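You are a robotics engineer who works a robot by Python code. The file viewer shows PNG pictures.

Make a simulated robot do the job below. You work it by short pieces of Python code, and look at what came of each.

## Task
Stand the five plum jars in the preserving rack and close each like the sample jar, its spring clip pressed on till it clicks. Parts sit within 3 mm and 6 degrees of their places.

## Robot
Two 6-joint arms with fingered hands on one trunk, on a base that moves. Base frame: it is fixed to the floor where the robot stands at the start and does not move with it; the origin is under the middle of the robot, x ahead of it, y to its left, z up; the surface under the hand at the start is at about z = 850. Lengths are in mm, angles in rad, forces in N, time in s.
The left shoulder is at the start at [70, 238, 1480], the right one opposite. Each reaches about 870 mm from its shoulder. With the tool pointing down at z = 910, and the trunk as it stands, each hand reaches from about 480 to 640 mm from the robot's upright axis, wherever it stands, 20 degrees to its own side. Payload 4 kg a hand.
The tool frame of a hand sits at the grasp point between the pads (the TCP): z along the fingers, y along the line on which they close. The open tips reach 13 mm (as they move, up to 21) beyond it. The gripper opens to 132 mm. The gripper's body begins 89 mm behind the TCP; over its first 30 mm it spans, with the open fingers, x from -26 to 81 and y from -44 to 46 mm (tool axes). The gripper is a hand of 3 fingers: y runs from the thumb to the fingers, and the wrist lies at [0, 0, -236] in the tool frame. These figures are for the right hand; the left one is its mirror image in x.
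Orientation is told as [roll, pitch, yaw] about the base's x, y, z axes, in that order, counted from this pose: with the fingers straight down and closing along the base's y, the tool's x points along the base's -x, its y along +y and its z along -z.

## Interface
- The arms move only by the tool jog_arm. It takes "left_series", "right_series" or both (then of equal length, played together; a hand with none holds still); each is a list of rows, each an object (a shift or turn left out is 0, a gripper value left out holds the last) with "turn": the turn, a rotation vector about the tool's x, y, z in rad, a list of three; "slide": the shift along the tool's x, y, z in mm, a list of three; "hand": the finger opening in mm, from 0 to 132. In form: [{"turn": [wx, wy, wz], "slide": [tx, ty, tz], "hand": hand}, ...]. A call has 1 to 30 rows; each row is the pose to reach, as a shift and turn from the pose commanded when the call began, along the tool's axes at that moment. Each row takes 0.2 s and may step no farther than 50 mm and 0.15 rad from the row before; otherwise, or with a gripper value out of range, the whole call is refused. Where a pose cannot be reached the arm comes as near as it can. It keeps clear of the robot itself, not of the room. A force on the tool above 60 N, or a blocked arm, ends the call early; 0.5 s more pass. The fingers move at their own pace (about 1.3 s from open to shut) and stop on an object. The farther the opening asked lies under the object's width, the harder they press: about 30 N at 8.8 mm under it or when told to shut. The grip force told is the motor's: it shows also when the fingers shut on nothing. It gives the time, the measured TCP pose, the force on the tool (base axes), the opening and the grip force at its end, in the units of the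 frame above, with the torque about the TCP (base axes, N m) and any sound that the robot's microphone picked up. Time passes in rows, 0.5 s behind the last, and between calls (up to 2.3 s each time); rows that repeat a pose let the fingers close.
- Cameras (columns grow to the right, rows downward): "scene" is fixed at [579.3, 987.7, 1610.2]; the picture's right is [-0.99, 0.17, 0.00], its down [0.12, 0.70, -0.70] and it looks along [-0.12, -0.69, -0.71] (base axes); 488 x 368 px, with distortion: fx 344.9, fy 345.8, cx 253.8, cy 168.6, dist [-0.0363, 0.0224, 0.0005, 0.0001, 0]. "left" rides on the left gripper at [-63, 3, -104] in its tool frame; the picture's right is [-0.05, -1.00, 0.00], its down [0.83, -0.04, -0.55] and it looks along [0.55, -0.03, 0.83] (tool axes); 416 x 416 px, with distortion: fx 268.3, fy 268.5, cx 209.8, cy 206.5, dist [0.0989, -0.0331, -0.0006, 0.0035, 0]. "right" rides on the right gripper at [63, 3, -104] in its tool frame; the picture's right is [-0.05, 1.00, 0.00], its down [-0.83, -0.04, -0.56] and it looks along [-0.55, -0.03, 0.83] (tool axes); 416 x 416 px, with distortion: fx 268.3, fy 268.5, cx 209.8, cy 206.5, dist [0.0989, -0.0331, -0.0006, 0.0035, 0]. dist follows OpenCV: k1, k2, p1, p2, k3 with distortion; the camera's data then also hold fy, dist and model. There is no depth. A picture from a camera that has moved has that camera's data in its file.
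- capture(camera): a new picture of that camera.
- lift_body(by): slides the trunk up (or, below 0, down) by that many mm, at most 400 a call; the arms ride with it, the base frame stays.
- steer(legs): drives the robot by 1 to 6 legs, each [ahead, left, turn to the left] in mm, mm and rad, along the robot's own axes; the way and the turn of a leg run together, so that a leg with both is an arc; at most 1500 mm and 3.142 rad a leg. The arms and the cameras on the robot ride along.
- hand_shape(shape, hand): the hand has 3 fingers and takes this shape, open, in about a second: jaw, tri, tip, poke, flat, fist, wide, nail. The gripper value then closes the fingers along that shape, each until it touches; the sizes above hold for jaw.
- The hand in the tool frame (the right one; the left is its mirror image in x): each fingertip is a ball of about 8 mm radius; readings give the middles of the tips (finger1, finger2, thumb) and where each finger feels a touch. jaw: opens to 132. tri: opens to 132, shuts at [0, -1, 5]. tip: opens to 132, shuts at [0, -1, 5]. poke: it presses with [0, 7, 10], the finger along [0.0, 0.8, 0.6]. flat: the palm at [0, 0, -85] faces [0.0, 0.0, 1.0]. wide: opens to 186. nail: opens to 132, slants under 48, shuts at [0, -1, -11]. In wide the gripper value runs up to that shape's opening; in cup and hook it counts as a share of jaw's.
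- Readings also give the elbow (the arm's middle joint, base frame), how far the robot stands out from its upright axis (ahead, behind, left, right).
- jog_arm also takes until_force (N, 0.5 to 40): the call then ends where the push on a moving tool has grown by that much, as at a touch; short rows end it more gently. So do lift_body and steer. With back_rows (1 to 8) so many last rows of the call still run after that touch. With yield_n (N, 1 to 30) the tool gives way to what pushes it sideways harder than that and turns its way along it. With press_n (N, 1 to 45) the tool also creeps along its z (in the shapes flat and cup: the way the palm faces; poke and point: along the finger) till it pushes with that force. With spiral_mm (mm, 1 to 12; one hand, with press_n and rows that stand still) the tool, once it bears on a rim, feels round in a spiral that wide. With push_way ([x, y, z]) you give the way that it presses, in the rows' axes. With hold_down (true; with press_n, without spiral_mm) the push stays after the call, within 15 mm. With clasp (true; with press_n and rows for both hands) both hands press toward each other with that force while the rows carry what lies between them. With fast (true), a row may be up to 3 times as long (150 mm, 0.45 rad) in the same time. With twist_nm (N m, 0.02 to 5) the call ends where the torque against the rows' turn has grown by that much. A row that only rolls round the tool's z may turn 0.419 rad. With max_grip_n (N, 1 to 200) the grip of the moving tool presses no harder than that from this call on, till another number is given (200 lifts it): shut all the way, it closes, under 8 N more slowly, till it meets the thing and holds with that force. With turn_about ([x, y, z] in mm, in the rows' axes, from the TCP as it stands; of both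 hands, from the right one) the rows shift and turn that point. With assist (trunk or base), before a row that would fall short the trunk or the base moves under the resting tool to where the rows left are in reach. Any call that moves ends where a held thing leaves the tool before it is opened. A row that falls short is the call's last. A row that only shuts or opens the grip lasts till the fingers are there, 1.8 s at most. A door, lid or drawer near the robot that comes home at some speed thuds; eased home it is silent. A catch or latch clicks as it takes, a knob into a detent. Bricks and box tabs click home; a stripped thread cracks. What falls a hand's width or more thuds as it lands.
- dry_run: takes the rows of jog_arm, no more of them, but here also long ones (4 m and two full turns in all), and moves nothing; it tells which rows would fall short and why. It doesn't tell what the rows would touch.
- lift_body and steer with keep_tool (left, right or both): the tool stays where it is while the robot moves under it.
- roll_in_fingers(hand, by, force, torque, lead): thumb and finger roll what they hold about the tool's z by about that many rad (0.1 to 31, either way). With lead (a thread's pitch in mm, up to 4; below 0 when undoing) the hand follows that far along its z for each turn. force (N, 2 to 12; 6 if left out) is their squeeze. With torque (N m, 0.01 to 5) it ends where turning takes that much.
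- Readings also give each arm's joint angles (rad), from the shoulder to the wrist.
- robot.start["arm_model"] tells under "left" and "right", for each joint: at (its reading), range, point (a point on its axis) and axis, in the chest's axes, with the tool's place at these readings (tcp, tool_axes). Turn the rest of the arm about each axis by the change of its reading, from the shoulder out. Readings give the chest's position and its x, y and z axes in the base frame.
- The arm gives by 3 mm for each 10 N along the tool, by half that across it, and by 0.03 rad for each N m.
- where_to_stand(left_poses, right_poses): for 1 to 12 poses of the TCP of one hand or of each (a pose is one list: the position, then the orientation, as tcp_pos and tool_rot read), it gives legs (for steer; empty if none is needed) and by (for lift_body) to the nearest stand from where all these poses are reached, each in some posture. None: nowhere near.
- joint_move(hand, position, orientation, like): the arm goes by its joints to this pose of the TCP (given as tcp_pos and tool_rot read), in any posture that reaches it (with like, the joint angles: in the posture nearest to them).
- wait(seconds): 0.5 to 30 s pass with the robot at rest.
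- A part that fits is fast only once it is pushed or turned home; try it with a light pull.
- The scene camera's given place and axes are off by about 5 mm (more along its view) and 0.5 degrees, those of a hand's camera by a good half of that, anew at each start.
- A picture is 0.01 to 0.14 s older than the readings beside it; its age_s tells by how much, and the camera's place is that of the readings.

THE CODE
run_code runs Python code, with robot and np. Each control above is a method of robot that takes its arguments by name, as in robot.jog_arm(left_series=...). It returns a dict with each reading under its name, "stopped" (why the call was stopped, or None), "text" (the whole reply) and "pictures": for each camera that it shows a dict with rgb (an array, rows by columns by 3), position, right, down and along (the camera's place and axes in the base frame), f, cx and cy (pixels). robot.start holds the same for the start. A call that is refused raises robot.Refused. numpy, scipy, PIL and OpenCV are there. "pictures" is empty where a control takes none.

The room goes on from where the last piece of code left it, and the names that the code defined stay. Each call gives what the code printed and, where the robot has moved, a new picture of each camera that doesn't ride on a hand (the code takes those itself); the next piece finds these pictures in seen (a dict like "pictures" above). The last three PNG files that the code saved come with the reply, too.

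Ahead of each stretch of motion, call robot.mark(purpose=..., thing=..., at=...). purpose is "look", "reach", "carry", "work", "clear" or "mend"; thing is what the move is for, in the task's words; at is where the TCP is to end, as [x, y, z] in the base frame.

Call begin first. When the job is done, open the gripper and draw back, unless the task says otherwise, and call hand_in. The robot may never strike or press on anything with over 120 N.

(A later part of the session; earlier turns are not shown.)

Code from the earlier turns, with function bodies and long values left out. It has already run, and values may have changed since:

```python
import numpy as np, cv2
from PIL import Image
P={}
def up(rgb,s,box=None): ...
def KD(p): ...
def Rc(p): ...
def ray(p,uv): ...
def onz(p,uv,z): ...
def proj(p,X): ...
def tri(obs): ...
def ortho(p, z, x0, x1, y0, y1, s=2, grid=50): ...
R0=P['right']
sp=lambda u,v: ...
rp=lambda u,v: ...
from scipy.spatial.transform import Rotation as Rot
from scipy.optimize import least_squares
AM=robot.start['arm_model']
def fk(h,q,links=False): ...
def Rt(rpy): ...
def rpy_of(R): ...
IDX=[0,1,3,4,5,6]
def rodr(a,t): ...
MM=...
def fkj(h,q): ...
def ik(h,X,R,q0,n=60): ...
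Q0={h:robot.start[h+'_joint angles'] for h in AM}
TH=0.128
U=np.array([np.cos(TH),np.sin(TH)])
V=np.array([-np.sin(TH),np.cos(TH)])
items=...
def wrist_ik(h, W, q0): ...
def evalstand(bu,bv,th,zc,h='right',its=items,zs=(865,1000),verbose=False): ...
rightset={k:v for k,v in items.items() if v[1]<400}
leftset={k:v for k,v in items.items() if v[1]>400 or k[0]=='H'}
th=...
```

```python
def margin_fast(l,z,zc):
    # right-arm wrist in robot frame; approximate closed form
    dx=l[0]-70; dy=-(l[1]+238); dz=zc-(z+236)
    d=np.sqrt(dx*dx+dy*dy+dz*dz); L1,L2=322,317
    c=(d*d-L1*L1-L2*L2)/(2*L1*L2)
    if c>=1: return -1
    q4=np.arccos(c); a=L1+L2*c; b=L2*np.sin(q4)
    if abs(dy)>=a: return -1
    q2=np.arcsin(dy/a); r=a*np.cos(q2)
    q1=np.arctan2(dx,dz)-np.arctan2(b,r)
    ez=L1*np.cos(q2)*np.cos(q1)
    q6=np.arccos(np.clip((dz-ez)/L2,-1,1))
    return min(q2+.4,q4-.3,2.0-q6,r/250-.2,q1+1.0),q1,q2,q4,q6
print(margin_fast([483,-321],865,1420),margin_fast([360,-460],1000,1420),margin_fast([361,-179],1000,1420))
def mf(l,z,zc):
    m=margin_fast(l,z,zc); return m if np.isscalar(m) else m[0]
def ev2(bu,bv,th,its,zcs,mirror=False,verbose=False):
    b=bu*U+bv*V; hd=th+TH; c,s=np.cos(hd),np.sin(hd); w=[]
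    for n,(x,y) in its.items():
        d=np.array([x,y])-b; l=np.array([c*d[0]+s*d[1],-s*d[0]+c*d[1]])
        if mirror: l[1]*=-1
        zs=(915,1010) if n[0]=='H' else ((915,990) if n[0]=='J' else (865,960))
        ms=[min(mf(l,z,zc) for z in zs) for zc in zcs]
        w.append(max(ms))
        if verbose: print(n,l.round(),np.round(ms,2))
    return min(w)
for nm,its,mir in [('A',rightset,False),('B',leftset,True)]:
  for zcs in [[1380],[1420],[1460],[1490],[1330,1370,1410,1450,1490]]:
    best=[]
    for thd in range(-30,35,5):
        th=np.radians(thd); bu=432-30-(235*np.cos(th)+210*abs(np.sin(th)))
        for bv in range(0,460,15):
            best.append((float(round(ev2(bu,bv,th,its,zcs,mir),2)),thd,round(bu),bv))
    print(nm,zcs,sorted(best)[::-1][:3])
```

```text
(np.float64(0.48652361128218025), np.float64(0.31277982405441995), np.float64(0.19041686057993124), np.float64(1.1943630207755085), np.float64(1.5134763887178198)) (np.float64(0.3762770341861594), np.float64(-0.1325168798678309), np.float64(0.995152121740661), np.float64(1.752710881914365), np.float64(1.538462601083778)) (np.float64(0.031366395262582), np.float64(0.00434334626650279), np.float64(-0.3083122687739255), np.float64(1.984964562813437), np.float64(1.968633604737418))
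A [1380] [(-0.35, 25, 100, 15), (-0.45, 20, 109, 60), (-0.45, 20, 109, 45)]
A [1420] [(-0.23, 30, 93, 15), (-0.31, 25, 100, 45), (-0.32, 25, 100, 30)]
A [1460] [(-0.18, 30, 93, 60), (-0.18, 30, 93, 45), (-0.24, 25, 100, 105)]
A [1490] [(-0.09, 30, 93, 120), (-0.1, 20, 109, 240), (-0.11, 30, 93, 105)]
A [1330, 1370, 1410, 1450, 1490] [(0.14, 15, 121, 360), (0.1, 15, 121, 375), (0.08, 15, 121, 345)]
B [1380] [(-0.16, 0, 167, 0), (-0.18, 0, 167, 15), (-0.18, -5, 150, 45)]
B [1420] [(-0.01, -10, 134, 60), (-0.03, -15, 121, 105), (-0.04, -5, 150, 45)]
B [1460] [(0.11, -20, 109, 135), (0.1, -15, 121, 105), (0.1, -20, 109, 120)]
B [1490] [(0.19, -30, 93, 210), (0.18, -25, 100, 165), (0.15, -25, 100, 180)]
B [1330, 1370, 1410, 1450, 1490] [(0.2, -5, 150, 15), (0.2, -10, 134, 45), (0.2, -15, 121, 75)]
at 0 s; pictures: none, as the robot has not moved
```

```python
def ev3(bu,bv,thd,its,zcs,h='right',verbose=True):
    th=np.radians(thd); b=bu*U+bv*V; hd=th+TH; c,s=np.cos(hd),np.sin(hd); W=[]
    if verbose: print('base',b.round(),round(hd,3),zcs)
    for n,(x,y) in its.items():
        d=np.array([x,y])-b; l=np.array([c*d[0]+s*d[1],-s*d[0]+c*d[1]])
        zs=(920,1005) if n[0]=='H' else ((915,985) if n[0]=='J' else (865,950))
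        row=[];ms=[]
        for zc in zcs:
            best=(9,'')
            for z in zs:
                q,e,q6,sv,el=wrist_ik(h,np.array([l[0],l[1],z+236-zc]),[0.3,0.3,0,1.3,0,0,0])
                c_=[(q[0]+1.15,'q1'),(q[1]+.4,'q2'),((q[3]-.35),'ext'),(2.51-q[3],'q4'),(2.0-q6,'q6'),(sv/150-.2,'sv')] if e<1 else [(-1,'no')]
                best=min(best,min(c_))
            row.append('%5.2f %-3s'%best); ms.append(best[0])
        W.append(ms)
        if verbose: print(n,l.round(),' '.join(row))
    return np.array(W)
_=ev3(125,355,15,rightset,[1330,1370,1410,1450,1490])
_=ev3(140,370,8,rightset,[1330,1370,1410,1450,1490])
_=ev3(125,100,-15,leftset,[1410,1450,1490],h='left')
_=ev3(150,40,0,leftset,[1410,1450,1490],h='left')
```

```text
base [ 79. 368.] 0.39 [1330, 1370, 1410, 1450, 1490]
J1 [ 406. -637.]  0.26 sv   0.37 sv   0.44 sv   0.36 sv   0.19 sv 
J2 [ 380. -508.] -1.00 no   0.04 sv   0.36 sv   0.54 q6   0.56 q6 
J3 [ 388. -415.]  0.22 q6   0.24 q6   0.27 q6   0.32 q6   0.38 q6 
LA [ 305. -650.] -1.00 no  -1.00 no  -1.00 no   0.28 sv   0.27 sv 
LB [ 460. -542.]  0.23 q6   0.30 q6   0.38 q6   0.37 sv   0.10 sv 
LC [ 479. -449.]  0.08 q6   0.17 q6   0.26 q6   0.36 q6   0.40 sv 
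R1 [ 279. -377.] -1.00 no  -1.00 no   0.22 sv   0.40 q4   0.52 q4 
R5 [ 204. -644.] -1.00 no  -1.00 no  -1.00 no  -1.00 no  -1.00 no 
C1 [ 386. -708.]  0.25 sv   0.11 sv  -1.00 no  -1.00 no  -1.00 no 
C2 [ 327. -489.] -1.00 no  -1.00 no   0.06 sv   0.45 sv   0.66 sv 
H1 [ 491. -262.] -0.29 q6  -0.18 q6  -0.06 q6   0.05 q6   0.17 q6 
H2 [ 414. -325.] -0.26 q6  -0.16 q6  -0.05 q6   0.06 q6   0.17 q6 
H3 [ 331. -269.] -0.41 q6  -0.27 q6  -0.14 q6  -0.00 q6   0.13 q6 
H4 [ 354. -173.] -0.25 q6  -0.15 q6  -0.05 q6   0.02 q2   0.07 q2 
H5 [ 454. -168.] -0.29 q6  -0.18 q6  -0.07 q6   0.05 q6   0.16 q6 
base [ 92. 385.] 0.268 [1330, 1370, 1410, 1450, 1490]
J1 [ 463. -596.]  0.21 q6   0.28 q6   0.36 q6   0.31 sv   0.07 sv 
J2 [ 422. -471.]  0.20 q6   0.25 q6   0.30 q6   0.36 q6   0.43 q6 
J3 [ 419. -377.] -0.06 q6   0.02 q6   0.10 q6   0.19 q6   0.29 q6 
LA [ 365. -621.] -1.00 no   0.15 sv   0.39 sv   0.40 sv   0.21 sv 
LB [ 506. -494.]  0.13 q6   0.22 q6   0.32 q6   0.29 sv  -0.20 sv 
LC [ 513. -400.]  0.01 q6   0.11 q6   0.22 q6   0.33 q6   0.32 sv 
R1 [ 306. -353.]  0.06 sv   0.24 q4   0.33 q4   0.39 q6   0.45 q6 
R5 [ 264. -627.] -1.00 no  -1.00 no  -1.00 no  -1.00 no   0.31 sv 
C1 [ 453. -668.]  0.20 sv  -0.05 sv  -1.00 no  -1.00 no  -1.00 no 
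C2 [ 367. -458.]  0.01 sv   0.33 sv   0.49 q6   0.51 q6   0.55 q6 
H1 [ 502. -213.] -0.27 q6  -0.16 q6  -0.05 q6   0.07 q6   0.18 q6 
H2 [ 434. -285.] -0.34 q6  -0.23 q6  -0.11 q6   0.01 q6   0.13 q6 
H3 [ 344. -239.] -0.47 q6  -0.31 q6  -0.17 q6  -0.03 q6   0.11 q6 
H4 [ 356. -141.] -0.41 q2  -0.32 q2  -0.23 q2  -0.15 q2  -0.07 q2 
H5 [ 455. -125.] -0.20 q6  -0.11 q6  -0.03 q2   0.00 q2   0.04 q2 
base [111. 115.] -0.134 [1410, 1450, 1490]
J4 [431. 441.]  0.23 q6   0.30 q6   0.38 q6 
J5 [345. 556.] -1.00 no   0.24 sv   0.50 sv 
LD [323. 422.]  0.33 sv   0.57 q6   0.59 q6 
LE [442. 587.]  0.39 sv   0.21 sv  -1.00 no 
C3 [491. 465.]  0.29 q6   0.39 q6   0.25 sv 
C4 [458. 521.]  0.37 q6   0.44 sv   0.22 sv 
C5 [247. 406.] -1.00 no   0.15 sv   0.49 q1 
H1 [490. 265.] -0.06 q6   0.05 q6   0.17 q6 
H2 [455. 172.] -0.07 q6   0.04 q6   0.16 q6 
H3 [355. 179.] -0.08 q6   0.03 q6   0.12 q2 
H4 [327. 274.] -0.11 q6   0.02 q6   0.14 q6 
H5 [412. 328.] -0.03 q6   0.07 q6   0.18 q6 
base [144.  59.] 0.128 [1410, 1450, 1490]
J4 [505. 375.]  0.10 q6   0.20 q6   0.32 q6 
J5 [452. 508.]  0.29 q6   0.37 q6   0.45 q6 
LD [397. 384.]  0.23 q6   0.31 q6   0.41 q6 
LE [554. 513.] -1.00 no  -1.00 no  -1.00 no 
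C3 [570. 382.]  0.29 q6   0.11 sv  -1.00 no 
C4 [553. 444.]  0.32 q6   0.03 sv  -1.00 no 
C5 [319. 389.]  0.42 q4   0.48 q6   0.52 q6 
H1 [517. 189.] -0.02 q6   0.09 q6   0.21 q6 
H2 [459. 108.] -0.07 q2  -0.03 q2   0.01 q2 
H3 [364. 141.] -0.18 q2  -0.11 q2  -0.04 q2 
H4 [362. 240.] -0.16 q6  -0.03 q6   0.11 q6 
H5 [458. 270.] -0.09 q6   0.02 q6   0.15 q6
at 0 s; pictures: none, as the robot has not moved
```

```python
lB={k:v for k,v in leftset.items() if k not in('H2','H3')}
_=ev3(140,130,-5,lB,[1450,1480],h='left')
_=ev3(150,130,0,lB,[1450,1480],h='left')
_=ev3(130,160,-10,lB,[1450,1480],h='left')
```

```text
base [122. 147.] 0.041 [1450, 1480]
J4 [489. 329.]  0.15 q6   0.23 q6 
J5 [424. 456.]  0.34 q6   0.39 q6 
LD [379. 328.]  0.23 q6   0.31 q6 
LE [525. 470.]  0.22 sv  -1.00 no 
C3 [552. 341.]  0.34 q6   0.19 sv 
C4 [530. 402.]  0.35 q6   0.24 sv 
C5 [301. 326.]  0.33 q6   0.39 q6 
H1 [516. 144.]  0.12 q6   0.16 q2 
H4 [357. 182.]  0.03 q6   0.12 q6 
H5 [450. 220.]  0.01 q6   0.10 q6 
base [132. 148.] 0.128 [1450, 1480]
J4 [505. 285.]  0.14 q6   0.23 q6 
J5 [452. 418.]  0.25 q6   0.32 q6 
LD [397. 294.]  0.18 q6   0.27 q6 
LE [554. 423.]  0.13 sv  -1.00 no 
C3 [570. 292.]  0.31 sv   0.06 sv 
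C4 [553. 354.]  0.35 q6   0.14 sv 
C5 [319. 299.]  0.24 q6   0.32 q6 
H1 [517.  99.]  0.04 q2   0.06 q2 
H4 [362. 150.] -0.07 q2  -0.02 q2 
H5 [458. 180.]  0.04 q6   0.13 q6 
base [109. 175.] -0.047 [1450, 1480]
J4 [473. 342.]  0.15 q6   0.23 q6 
J5 [397. 464.]  0.41 q6   0.45 q6 
LD [364. 332.]  0.25 q6   0.33 q6 
LE [497. 486.]  0.36 sv   0.16 sv 
C3 [535. 360.]  0.33 q6   0.30 sv 
C4 [508. 419.]  0.35 q6   0.36 sv 
C5 [287. 323.]  0.35 q6   0.41 q6 
H1 [517. 161.]  0.11 q6   0.19 q6 
H4 [355. 184.]  0.02 q6   0.11 q6 
H5 [444. 231.]  0.00 q6   0.10 q6
at 0 s; pictures: none, as the robot has not moved
```

```python
import pickle
ST={'r':robot.start}; PICS=[]
def cap(c,tag=''):
    r=robot.capture(camera=c); p=dict(r['pictures'][c]); p['cam']=c; p['tag']=tag
    if c!='scene':
        rr=r if c+'_tcp_pos' in r else ST['r']
        p['tcp']=np.array(rr[c+'_tcp_pos'],float); p['rot']=np.array(rr[c+'_tool_rot'],float); p['tips']=rr.get(c+'_fingertips')
    p['id']=len(PICS); PICS.append(p); return p
for c in ['scene','left','right']:
    p=dict(P[c]);p['cam']=c;p['tag']='start';p['id']=len(PICS)
    if c!='scene': p['tcp']=np.array(robot.start[c+'_tcp_pos']);p['rot']=np.array(robot.start[c+'_tool_rot'])
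    PICS.append(p)
def drive_to(x,y,hd,**kw):
    bx,by,bh=ST['r']['robot x, y, heading']; ca=ST['r']['chest axes']; bh=np.arctan2(ca[0][1],ca[0][0])
    d=np.array([x-bx,y-by]); t=hd-bh; a=bh+t/2; c,s=np.cos(a),np.sin(a)
    k=(t/2)/np.sin(t/2) if abs(t)>1e-4 else 1
    leg=[float(k*(c*d[0]+s*d[1])),float(k*(-s*d[0]+c*d[1])),float(t)]
    print('leg',np.round(leg,3)); r=robot.steer(legs=[leg],**kw); ST['r']=r; return r
robot.mark(purpose='reach',thing='plum jar',at=[474,547,1123])
r=drive_to(109,175,-0.047); print(r['text'])
pl=cap('left','B0'); pr=cap('right','B0')
print(robot.capture(camera='left').keys())
up(pl['rgb'],2.5).save('l.png'); up(pr['rgb'],2.5).save('r.png')
```

```text
leg [ 1.06484e+02  1.76867e+02 -4.70000e-02]
t: 2.3
left_tcp_pos: [475.6, 545.9, 1122.0]
left_tool_rot: [-0.002, 0.001, -0.047]
left_ft_force: [-0.1, -0.2, -0.1]
left_wrist_torque: [0.0, 0.01, -0.02]
left_gripper_width: 132.0
left_grip_force: 0.0
left_shape: jaw
left_fingertips: [[-11.6, 74.2, 5.1], [11.7, 74.3, 5.5], [-0.4, -75.3, 4.0]]
left_joint angles: [-0.33, 1.408, 0.0, 2.227, -1.899, 1.407, -0.915]
left_elbow: [218.1, 724.9, 1423.7]
right_tcp_pos: [724.4, 72.2, 1094.4]
right_tool_rot: [-0.004, 0.003, -0.047]
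right_ft_force: [-0.1, 0.3, 0.3]
right_wrist_torque: [0.02, 0.0, -0.02]
right_gripper_width: 131.9
right_grip_force: 0.0
right_shape: jaw
right_fingertips: [[12.1, 74.3, 5.1], [-12.4, 74.5, 5.3], [-0.5, -74.5, 4.2]]
right_joint angles: [0.785, -0.321, 0.0, 1.004, -0.232, -1.808, -1.396]
right_elbow: [411.0, 21.2, 1285.3]
trunk travel left (down, up): [-926.0, 14.0]
robot x, y, heading: [110.8, 170.0, -0.047]
stands out: [661.0, 257.0, 631.0, 303.0]
chest position: [116.6, 176.6, 1479.5]
chest axes: [[0.9989, -0.047, -0.0033], [0.047, 0.9989, -0.0027], [0.0034, 0.0026, 1.0]]
dict_keys(['stopped', 'text', 'taken', 'pictures'])
at 2 s; pictures: scene, l.png, r.png
```

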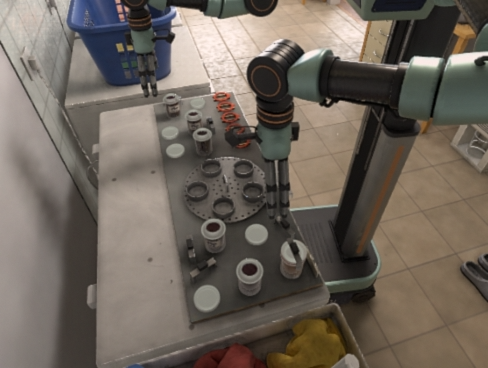

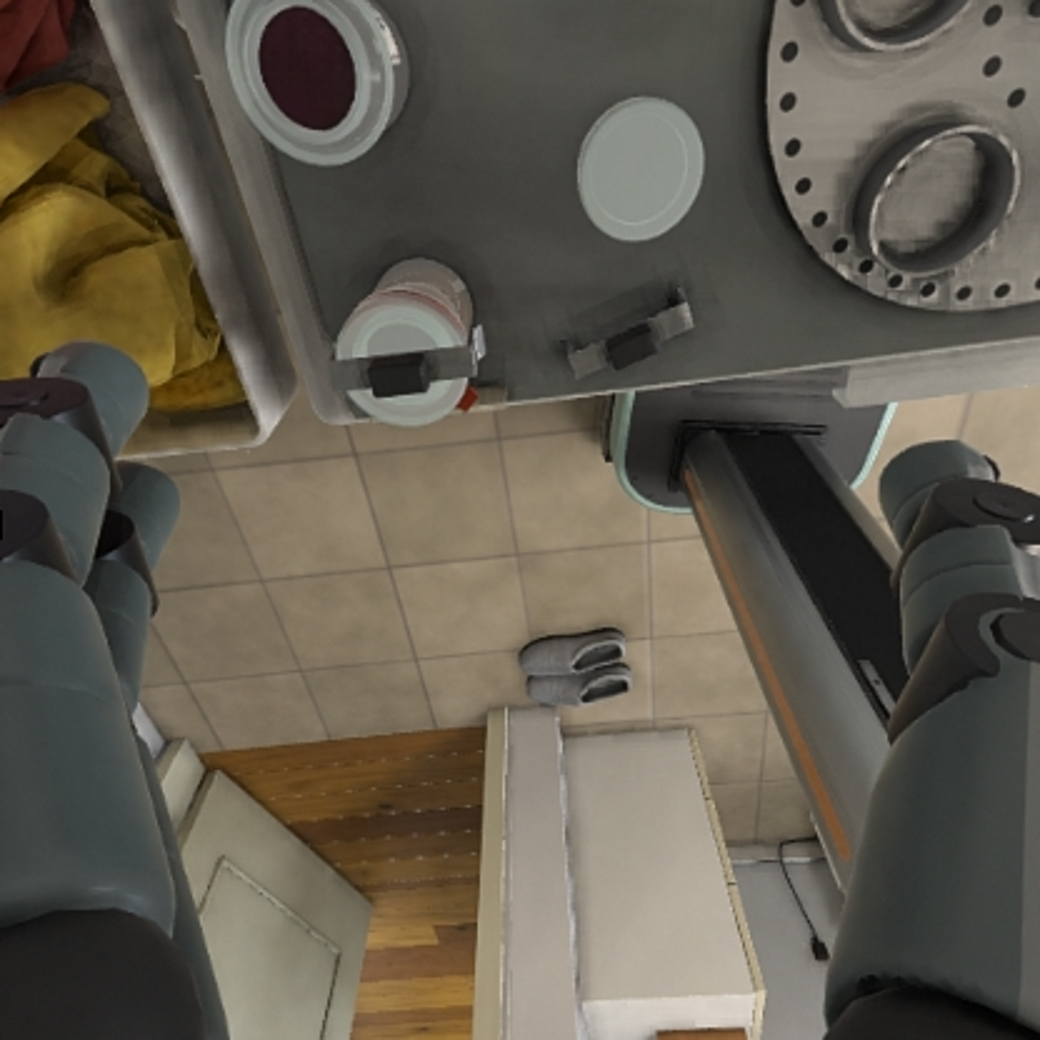

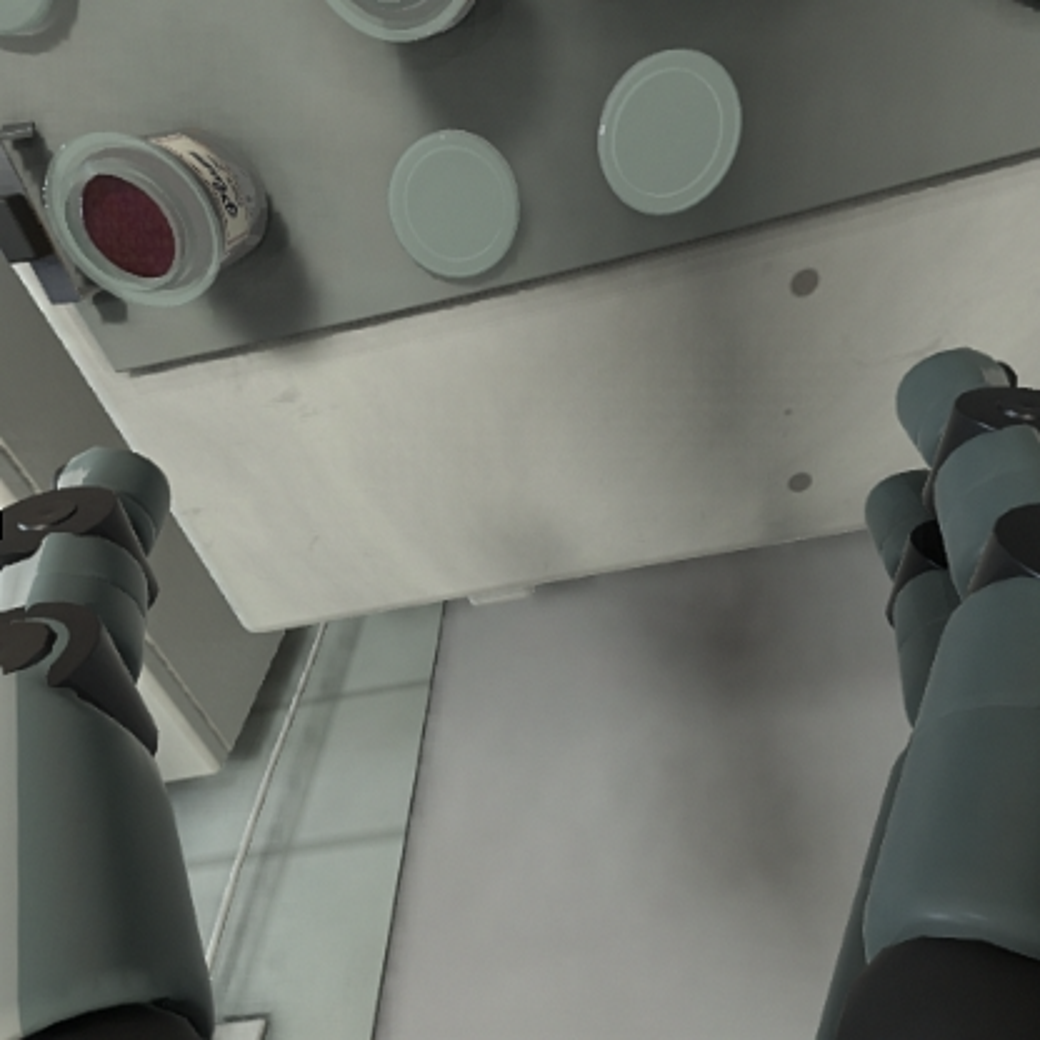

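```python
up(pl['rgb'],10,(120,90,220,185)).save('a.png')
up(pr['rgb'],9,(0,40,120,140)).save('b.png')
up(R0['rgb'],9,(268,5,388,145)).save('c.png')
print(pl['position'],pl['tcp'],pr['position'],pr['tcp'])
print(robot.capture(camera='left')['text'],robot.capture(camera='left')['taken'])
```

```text
[ 541.   546.9 1225.7] [ 475.6  545.9 1122. ] [ 661.8   79.3 1198. ] [ 724.4   72.2 1094.4]
taken
at 2 s; pictures: a.png, b.png, c.png
```

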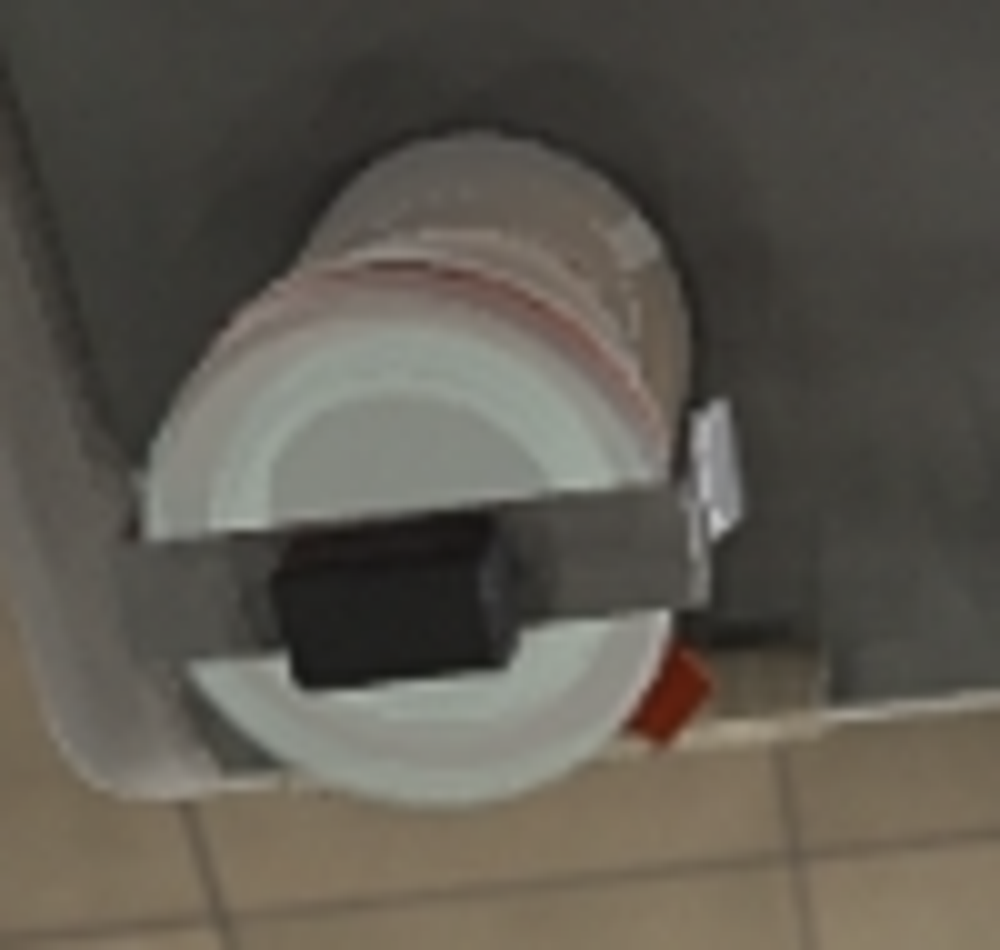

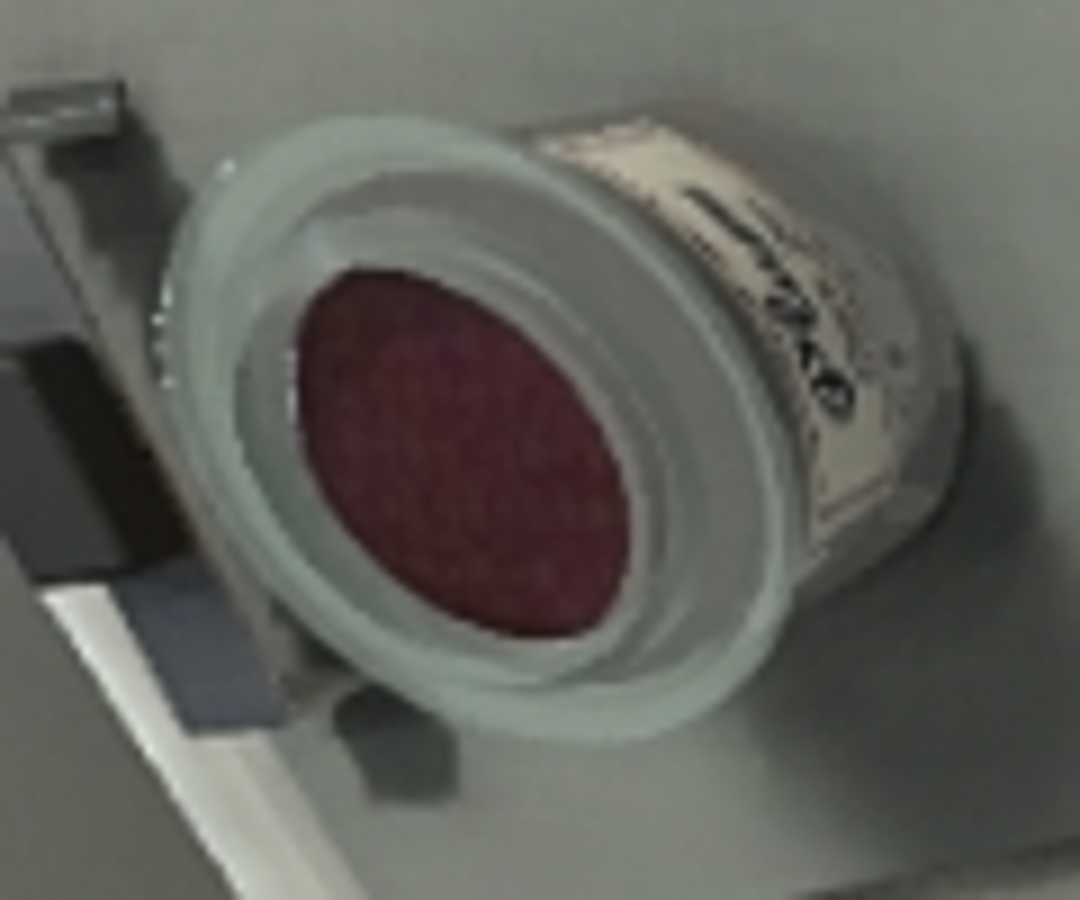

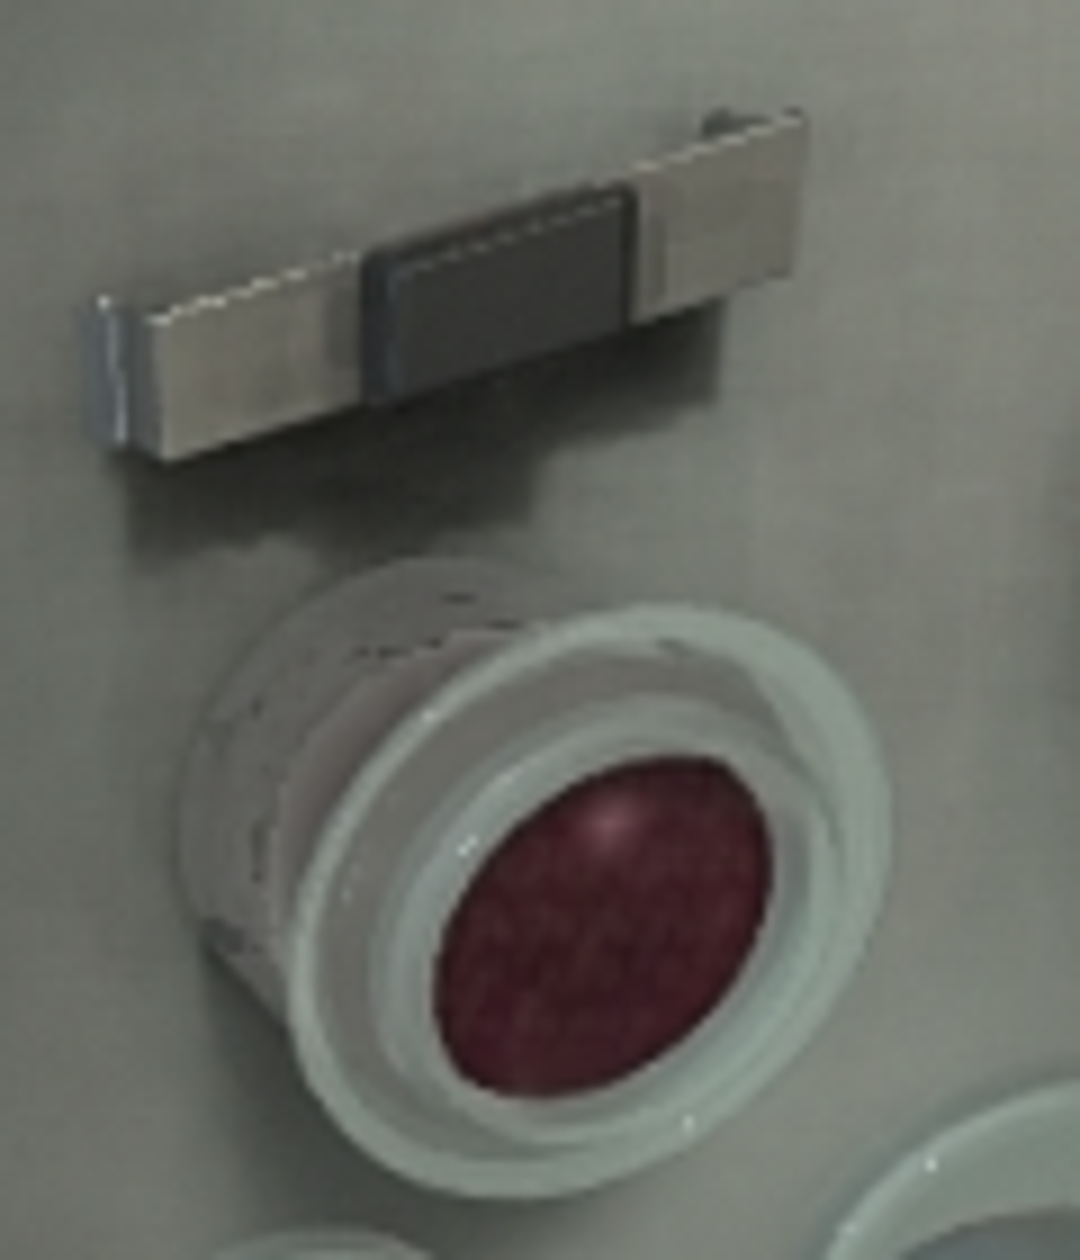

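```python
def mount(p):
    R=Rt(p['rot']); return (R.T@(p['position']-p['tcp'])).round(2),(Rot.from_matrix(R.T@Rc(p)).as_rotvec()).round(4)
for p in PICS:
    if p['cam']!='scene': print(p['cam'],mount(p))
r=robot.wait(seconds=0.5); ST['r']=r
print({k:r[k] for k in ['t','left_tcp_pos','left_tool_rot','right_tcp_pos','right_tool_rot','robot x, y, heading','chest position']})
pl2=cap('left','B0b');pr2=cap('right','B0b')
print(mount(pl2),mount(pr2),pl2['position'],pr2['position'])
print(np.abs(pl2['rgb'].astype(int)-pl['rgb']).mean())
```

```text
left (array([ -62.  ,    3.17, -103.03]), array([-0.4535,  0.473 , -1.5697]))
right (array([  60.4 ,    3.7 , -104.84]), array([-0.4523, -0.4775,  1.5707]))
left (array([ -65.18,    3.86, -103.77]), array([-0.4538,  0.4789, -1.5699]))
right (array([  63.17,    3.74, -103.43]), array([-0.453 , -0.4735,  1.5706]))
{'t': 2.8, 'left_tcp_pos': [475.5, 545.4, 1122.6], 'left_tool_rot': [-0.001, 0.001, -0.047], 'right_tcp_pos': [723.5, 71.9, 1093.7], 'right_tool_rot': [-0.002, 0.001, -0.047], 'robot x, y, heading': [110.6, 169.9, -0.047], 'chest position': [115.7, 175.7, 1480.6]}
(array([ -62.9 ,    3.46, -104.17]), array([-0.4528,  0.4779, -1.5692])) (array([  62.09,    4.38, -104.35]), array([-0.4521, -0.4758,  1.5715])) [ 538.6  546.  1226.7] [ 661.8   79.4 1198.1]
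12.814930812376726
at 3 s; pictures: scene
```

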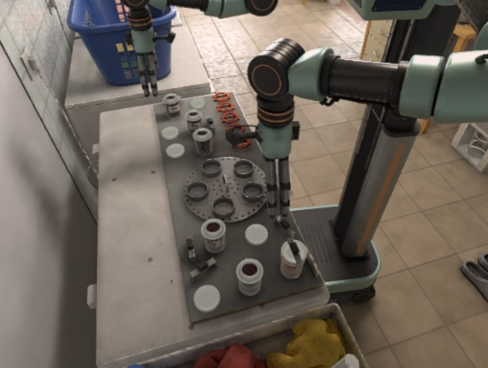

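```python
g=lambda p:cv2.cvtColor(p['rgb'],cv2.COLOR_RGB2GRAY).astype('f4')
print(g(pl).mean(),g(pl2).mean(),cv2.phaseCorrelate(g(pl)[:160,80:],g(pl2)[:160,80:]),cv2.phaseCorrelate(g(pr)[:130,:],g(pr2)[:130,:]))
ps=[robot.capture(camera='left')['pictures']['left'] for i in range(4)]
for p in ps: print(p['position'],p['along'],p['age_s'],g(p).mean(),np.abs(g(p)-g(ps[0])).mean())
up(pl2['rgb'],2.5).save('l.png')
```

```text
91.967 104.2485 ((-0.7832874085078174, -0.9853313569233109), 0.9372796838813358) ((0.9362846299486023, 1.184322549118832), 0.9828653202135377)
[ 538.6  546.  1226.7] [-0.5574 -0.0036 -0.8302] 0.023 88.95155 0.0
[ 538.6  546.  1226.7] [-0.5574 -0.0036 -0.8302] 0.023 105.13387 16.182335
[ 538.6  546.  1226.7] [-0.5574 -0.0036 -0.8302] 0.023 101.40587 12.45435
[ 538.6  546.  1226.7] [-0.5574 -0.0036 -0.8302] 0.023 95.13636 6.185651
at 3 s; pictures: l.png
```

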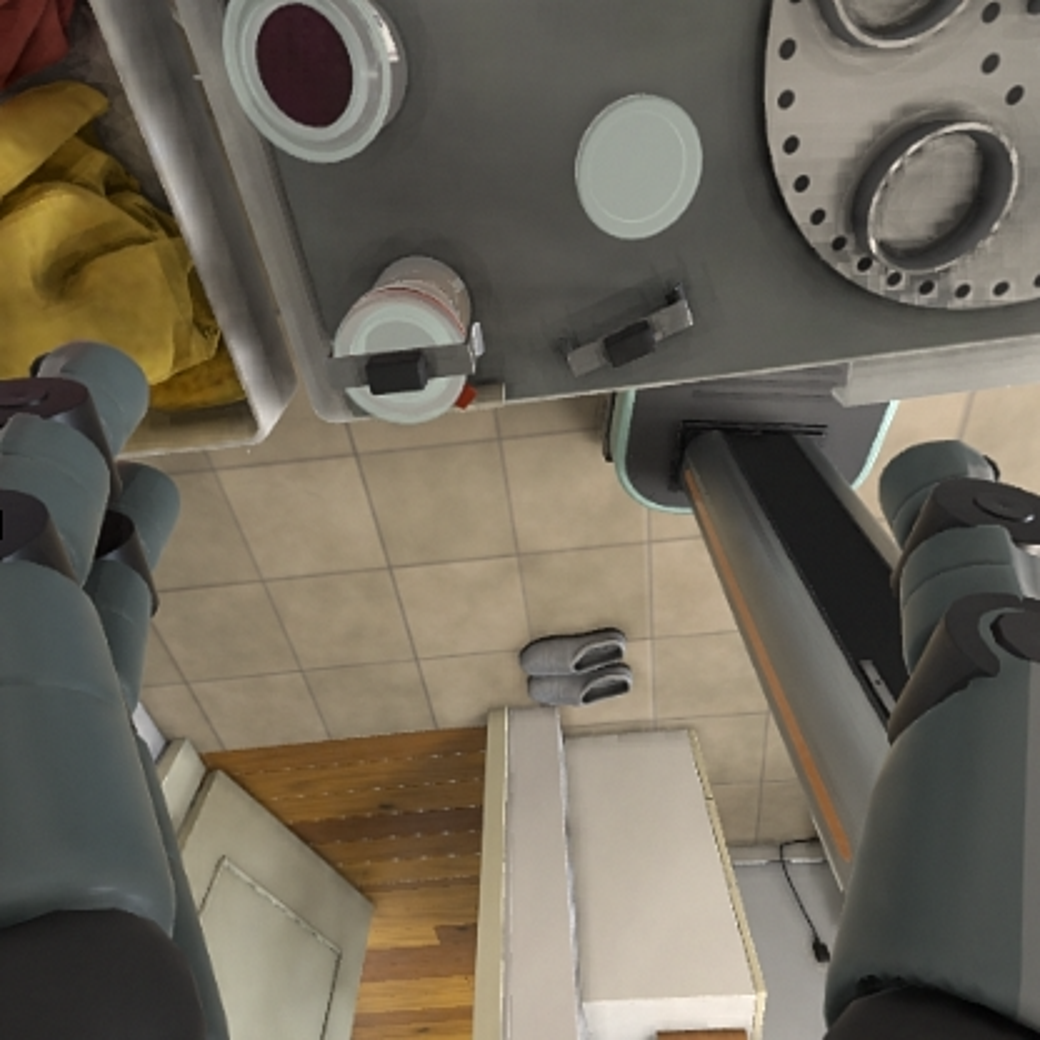

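```python
from scipy.ndimage import map_coordinates, gaussian_filter, gaussian_filter1d
def circ(C,r,n=90,N=None,a=None):
    a=np.linspace(0,2*np.pi,n,endpoint=False) if a is None else a
    N=np.array([0,0,1.]) if N is None else np.array(N,float)/np.linalg.norm(N)
    e1=np.array([1.,0,0])-N*N[0];e1/=np.linalg.norm(e1);e2=np.cross(N,e1)
    return np.array(C,float)+r*(np.outer(np.cos(a),e1)+np.outer(np.sin(a),e2))
def chan(p,ch):
    im=p['rgb'].astype('f4')
    if ch=='g': return im.mean(2)
    if ch=='red': return im[...,0]-.5*(im[...,1]+im[...,2])
    if ch=='green': return im[...,1]-im[...,0]
    if ch=='G': return im[...,1]
def edges(p,C,r,w=4,pol=-1,ch='g',n=120,N=None,mask=None,thr=1.5,amask=None):
    a=np.linspace(0,2*np.pi,n,endpoint=False)
    if amask is not None: a=a[amask(a)]
    uv=proj(p,circ(C,r,N=N,a=a)); uo=proj(p,circ(C,r+.5,N=N,a=a)); ut=proj(p,circ(C,r,N=N,a=a+.01))
    t=ut-uv;t/=np.linalg.norm(t,axis=1,keepdims=True);nn=np.c_[t[:,1],-t[:,0]];nn*=np.sign(((uo-uv)*nn).sum(1))[:,None]
    s=np.arange(-w-1,w+1.01,.2); im=gaussian_filter(chan(p,ch),.5)
    pr=0
    for k in(-.7,0,.7):
        xy=uv[:,None]+s[None,:,None]*nn[:,None]+k*t[:,None]
        pr=pr+map_coordinates(im,[xy[...,1],xy[...,0]],order=3,mode='nearest')/3
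    gr=gaussian_filter1d(pr,2,axis=1,order=1)/.2
    gr=np.abs(gr) if pol==0 else gr*pol
    gr[:,:5]=0;gr[:,-5:]=0
    i=gr.argmax(1);m=gr.max(1);e=uv+s[i][:,None]*nn
    H,W=im.shape
    ok=(m>thr)&(i>5)&(i<len(s)-6)&(e[:,0]>2)&(e[:,0]<W-3)&(e[:,1]>2)&(e[:,1]<H-3)
    if mask is not None: ok&=mask(e)
    return e[ok]
def cres(p,e,C,r,N=None):
    # residual (px approx) of image points to the circle
    N=np.array([0,0,1.]) if N is None else np.array(N,float)/np.linalg.norm(N)
    d=ray(p,e);o=np.array(p['position']);t=((C-o)@N)/(d@N);X=o+d*t[:,None]
    v=X-C;rr=np.linalg.norm(v,axis=1);u=v/rr[:,None];tg=np.cross(N,u)
    nrm=np.cross(d,tg);nrm/=np.linalg.norm(nrm,axis=1,keepdims=True)
    return (rr-r)*np.abs((nrm*u).sum(1))/t*p['f']
def fitc(ps,C,r,free='xyzr',ws=(6,3,2),N=None,**kw):
    if isinstance(ps,dict): ps=[ps]
    x=np.r_[C,r].astype(float);idx=['xyzr'.index(c) for c in free]
    for w in ws:
        E=[edges(p,x[:3],x[3],w=w,N=N,**kw) for p in ps]
        def f(v):
            y=x.copy();y[idx]=v
            return np.concatenate([cres(p,e,y[:3],y[3],N) for p,e in zip(ps,E) if len(e)])
        s=least_squares(f,x[idx],loss='cauchy',f_scale=.5);x[idx]=s.x
    rs=f(x[idx])
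    return dict(C=x[:3],r=x[3],E=E,n=len(rs),inl=int((np.abs(rs)<.7).sum()),med=float(np.median(np.abs(rs))),N=N)
def fs(F): return 'C=%s r=%.2f n=%d inl=%d med=%.2f'%(F['C'].round(1),F['r'],F['n'],F['inl'],F['med'])
def overlay(p,circles=(),pts=(),lines=(),s=5,box=None,pad=14,E=None,gain=1):
    allp=[proj(p,circ(c[0],c[1],N=c[2] if len(c)>2 else None)) for c in circles]+[proj(p,np.array(l)).reshape(-1,2) for l in lines]
    if box is None:
        a=np.vstack(allp);H,W=p['rgb'].shape[:2]
        box=(int(max(0,a[:,0].min()-pad)),int(max(0,a[:,1].min()-pad)),int(min(W,a[:,0].max()+pad)),int(min(H,a[:,1].max()+pad)))
    if s is None: s=500/max(box[2]-box[0],box[3]-box[1])
    im=np.clip(np.array(up(p['rgb'],s,box))*float(gain),0,255).astype('u1').copy()
    T=lambda uv:((np.array(uv).reshape(-1,2)-box[:2]+.5)*s-.5)
    cols=[(255,255,0),(0,255,255),(255,0,255),(0,255,0),(255,128,0),(80,80,255)]
    for i,a in enumerate(allp):
        if i<len(circles):
            for q in T(a): cv2.circle(im,(int(round(q[0])),int(round(q[1]))),1,cols[i%6],-1)
        else: cv2.polylines(im,[(T(a)*16).astype('i4')],False,cols[i%6],1,cv2.LINE_AA,4)
    for X in pts:
        q=T(proj(p,X))[0];cv2.drawMarker(im,(int(q[0]),int(q[1])),(0,255,0),0,9)
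    if E is not None:
        for q in T(E): cv2.circle(im,(int(round(q[0])),int(round(q[1]))),1,(255,0,0),-1)
    return im
def mosaic(ims,name,cols=3):
    h=max(i.shape[0] for i in ims);w=max(i.shape[1] for i in ims);cols=min(cols,len(ims));rows=-(-len(ims)//cols)
    M=np.zeros((rows*h,cols*w,3),'u1')
    for k,i in enumerate(ims): M[k//cols*h:k//cols*h+i.shape[0],k%cols*w:k%cols*w+i.shape[1]]=i
    Image.fromarray(M).save(name)
ims=[]
for nm,ps,C,r in [('J1',[R0,pr2],(696,-67,930),30),('LB',[R0,pr2],(710,42,866),29)]:
    F=fitc(ps,C,r,ws=(8,4,2));print(nm,fs(F));ims+=[overlay(p,[(F['C'],F['r'])],E=e,s=None) for p,e in zip(ps,F['E'])]
for nm,ps,C,r in [('J5',[pl2],(527,620,930),30),('LD',[pl2],(488,490,866),29)]:
    F=fitc(ps,C,r,free='xyr',ws=(10,4,2));print(nm,fs(F));ims+=[overlay(p,[(F['C'],F['r'])],E=e,s=None) for p,e in zip(ps,F['E'])]
mosaic(ims,'a.png')
```

```text
J1 C=[700.6 -67.3 929.8] r=28.99 n=233 inl=211 med=0.26
LB C=[713.2  42.6 871.6] r=28.63 n=240 inl=172 med=0.34
J5 C=[532.7 623.3 930. ] r=29.17 n=75 inl=73 med=0.06
LD C=[493.4 492.5 866. ] r=29.51 n=120 inl=120 med=0.17
at 3 s; pictures: a.png
```

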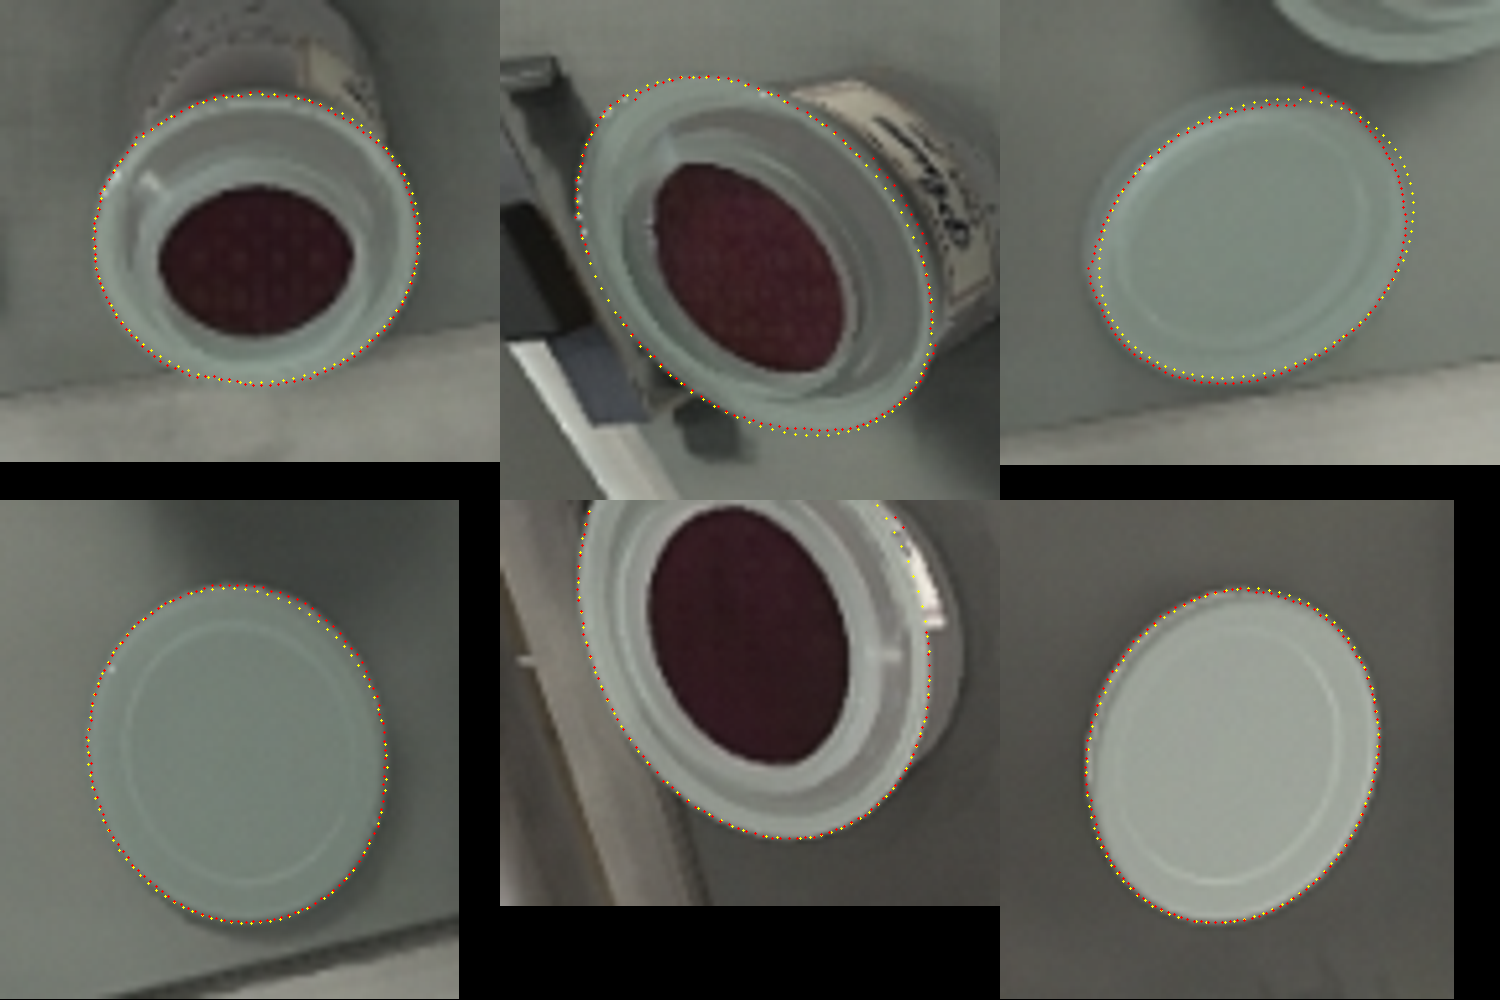

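```python
from scipy.spatial.transform import Slerp
CMD={};HAND={'left':132.,'right':132.};LOG=[]
def sync(h,r=None):
    r=r or ST['r']; CMD[h]=(np.array(r[h+'_tcp_pos'],float),Rt(r[h+'_tool_rot']))
def plan(h,wps,v=38.,w=.13,blend=35.,hand=None,hand_span=(0,1),start=None,vend=None):
    # wps: list of (pos, yaw or rpy or None); returns list of (pos,R,hand)
    p0,R0_=start or CMD[h]; Ps=[p0];E=[rpy_of(R0_)]
    if start is None and h in YAW: E[0][2]+=2*np.pi*np.round((YAW[h]-E[0][2])/(2*np.pi))
    for pos,o in wps:
        Ps.append(np.array(pos,float))
        E.append(E[-1].copy() if o is None else (np.array([0,0,o],float) if np.isscalar(o) else np.array(o,float)))
    Z=np.c_[np.array(Ps),np.array(E)*v/w]
    L=np.array([max(np.linalg.norm((Z[i+1]-Z[i])[:3]),np.linalg.norm((Z[i+1]-Z[i])[3:]),1e-6) for i in range(len(Z)-1)])
    pts=[Z[0]]
    for i in range(1,len(Z)-1):
        bl=blend[i-1] if not np.isscalar(blend) else blend
        a=Z[i]+(Z[i-1]-Z[i])*min(bl/L[i-1],.5 if i>1 else .9);b=Z[i]+(Z[i+1]-Z[i])*min(bl/L[i],.5 if i<len(Z)-2 else .9)
        for t in np.linspace(0,1,12): pts.append((1-t)**2*a+2*t*(1-t)*Z[i]+t*t*b)
    pts.append(Z[-1]);pts=np.array(pts);d=np.diff(pts,axis=0)
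    s=np.r_[0,np.cumsum(np.maximum(np.linalg.norm(d[:,:3],axis=1),np.linalg.norm(d[:,3:],axis=1))+1e-9)]
    n=1
    while True:
        k=np.arange(n);prof=np.minimum(1,np.minimum((k+1)/2.2,(n-k)/2.8))
        if prof.sum()*v>=s[-1]:break
        n+=1
    u=np.cumsum(prof)/prof.sum();out=[]
    for j,uu in enumerate(u):
        z=np.array([np.interp(uu*s[-1],s,pts[:,c]) for c in range(6)])
        hv=None
        if hand is not None:
            f=np.clip(((j+1)/n-hand_span[0])/(hand_span[1]-hand_span[0]),0,1)
            hv=None if f<=0 else float(hand)
        out.append((z[:3],z[3:]*w/v,hv))
    return out
YAW={'left':-0.047,'right':-0.047}
def torows(h,path):
    p0,R0_=CMD[h];rows=[]
    for pos,e,hv in path:
        row={'slide':[float(a) for a in R0_.T@(pos-p0)],'turn':[float(a) for a in Rot.from_matrix(R0_.T@Rt(e)).as_rotvec()]}
        if hv is not None: row['hand']=float(hv)
        rows.append(row)
    return rows
def dry(h,path): 
    return robot.dry_run(**{h+'_series':torows(h,path)})
def brief(h,r):
    s='t=%.1f %s pos=%s rot=%s F=%s w=%.1f g=%.1f zc=%.0f'%(r['t'],h[0],r[h+'_tcp_pos'],r[h+'_tool_rot'],r[h+'_ft_force'],r[h+'_gripper_width'],r[h+'_grip_force'],r['chest position'][2])
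    known=('t:','left_','right_','trunk travel','robot x','stands out','chest ')
    ex=[l for l in r['text'].split('\n') if l and (not l.startswith(known) or (l.startswith(h) and ('touch' in l or 'mean' in l)))]
    print(s,'| STOP '+str(r['stopped']) if r['stopped'] else '',' ; '.join(ex))
def run(h,path,check=True,**kw):
    rows=torows(h,path)
    if check:
        d=robot.dry_run(**{h+'_series':rows})
        if not dry_ok(d): print('DRY:',d['text']); raise RuntimeError('dry run falls short')
    r=robot.jog_arm(**{h+'_series':rows},**kw);ST['r']=r;LOG.append(r)
    for pos,e,hv in path:
        if hv is not None: HAND[h]=hv
    YAW[h]=path[-1][1][2]
    if r['stopped'] or 'press_n' in kw: sync(h)
    else: CMD[h]=(np.array(path[-1][0]),Rt(path[-1][1]))
    brief(h,r);return r
sync('left');sync('right')
path=plan('left',[((533,623,1000),-0.047)],hand=88)
d=dry('left',path);print(d)
```

```text
{'stopped': None, 'text': 'every row is in reach\nleft fingertips at the last pose, as now bent (base frame): [[547.0, 696.0, 996.0], [523.0, 697.0, 996.0], [528.0, 548.0, 997.0]]', 'every row is in reach': '', 'left fingertips at the last pose, as now bent (base frame)': [[547.0, 696.0, 996.0], [523.0, 697.0, 996.0], [528.0, 548.0, 997.0]], 'pictures': {}}
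at 3 s; pictures: scene
```

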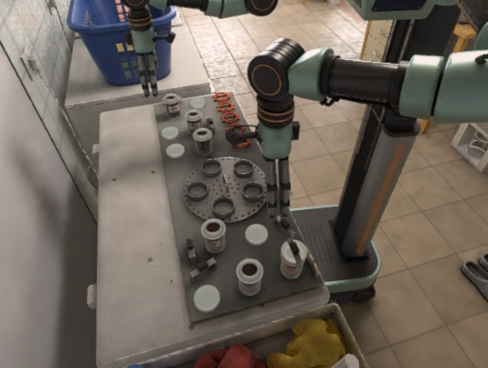

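```python
def dry_ok(d): return 'every row is in reach' in d['text']
robot.mark(purpose='reach',thing='plum jar',at=[533,623,925])
r=run('left',path);print(r['left_joint angles'],r['left_fingertips'])
p=cap('left','J5 hover');print(mount(p));pJ5=p
up(p['rgb'],2.5).save('l.png')
```

```text
t=5.1 l pos=[531.6, 623.3, 1001.0] rot=[-0.001, -0.001, -0.047] F=[1.2, 0.3, 0.1] w=85.1 g=0.0 zc=1480  left joints allow a turn about the tool's z of: [1.396, -4.363]
[-0.091, 0.829, 0.0, 1.693, -2.316, 1.562, -1.482] [[-12.0, 53.2, 4.6], [12.5, 53.1, 5.3], [0.7, -53.5, 3.4]]
(array([ -62.14,    2.72, -102.54]), array([-0.4553,  0.4794, -1.5691]))
at 5 s; pictures: scene, l.png
```

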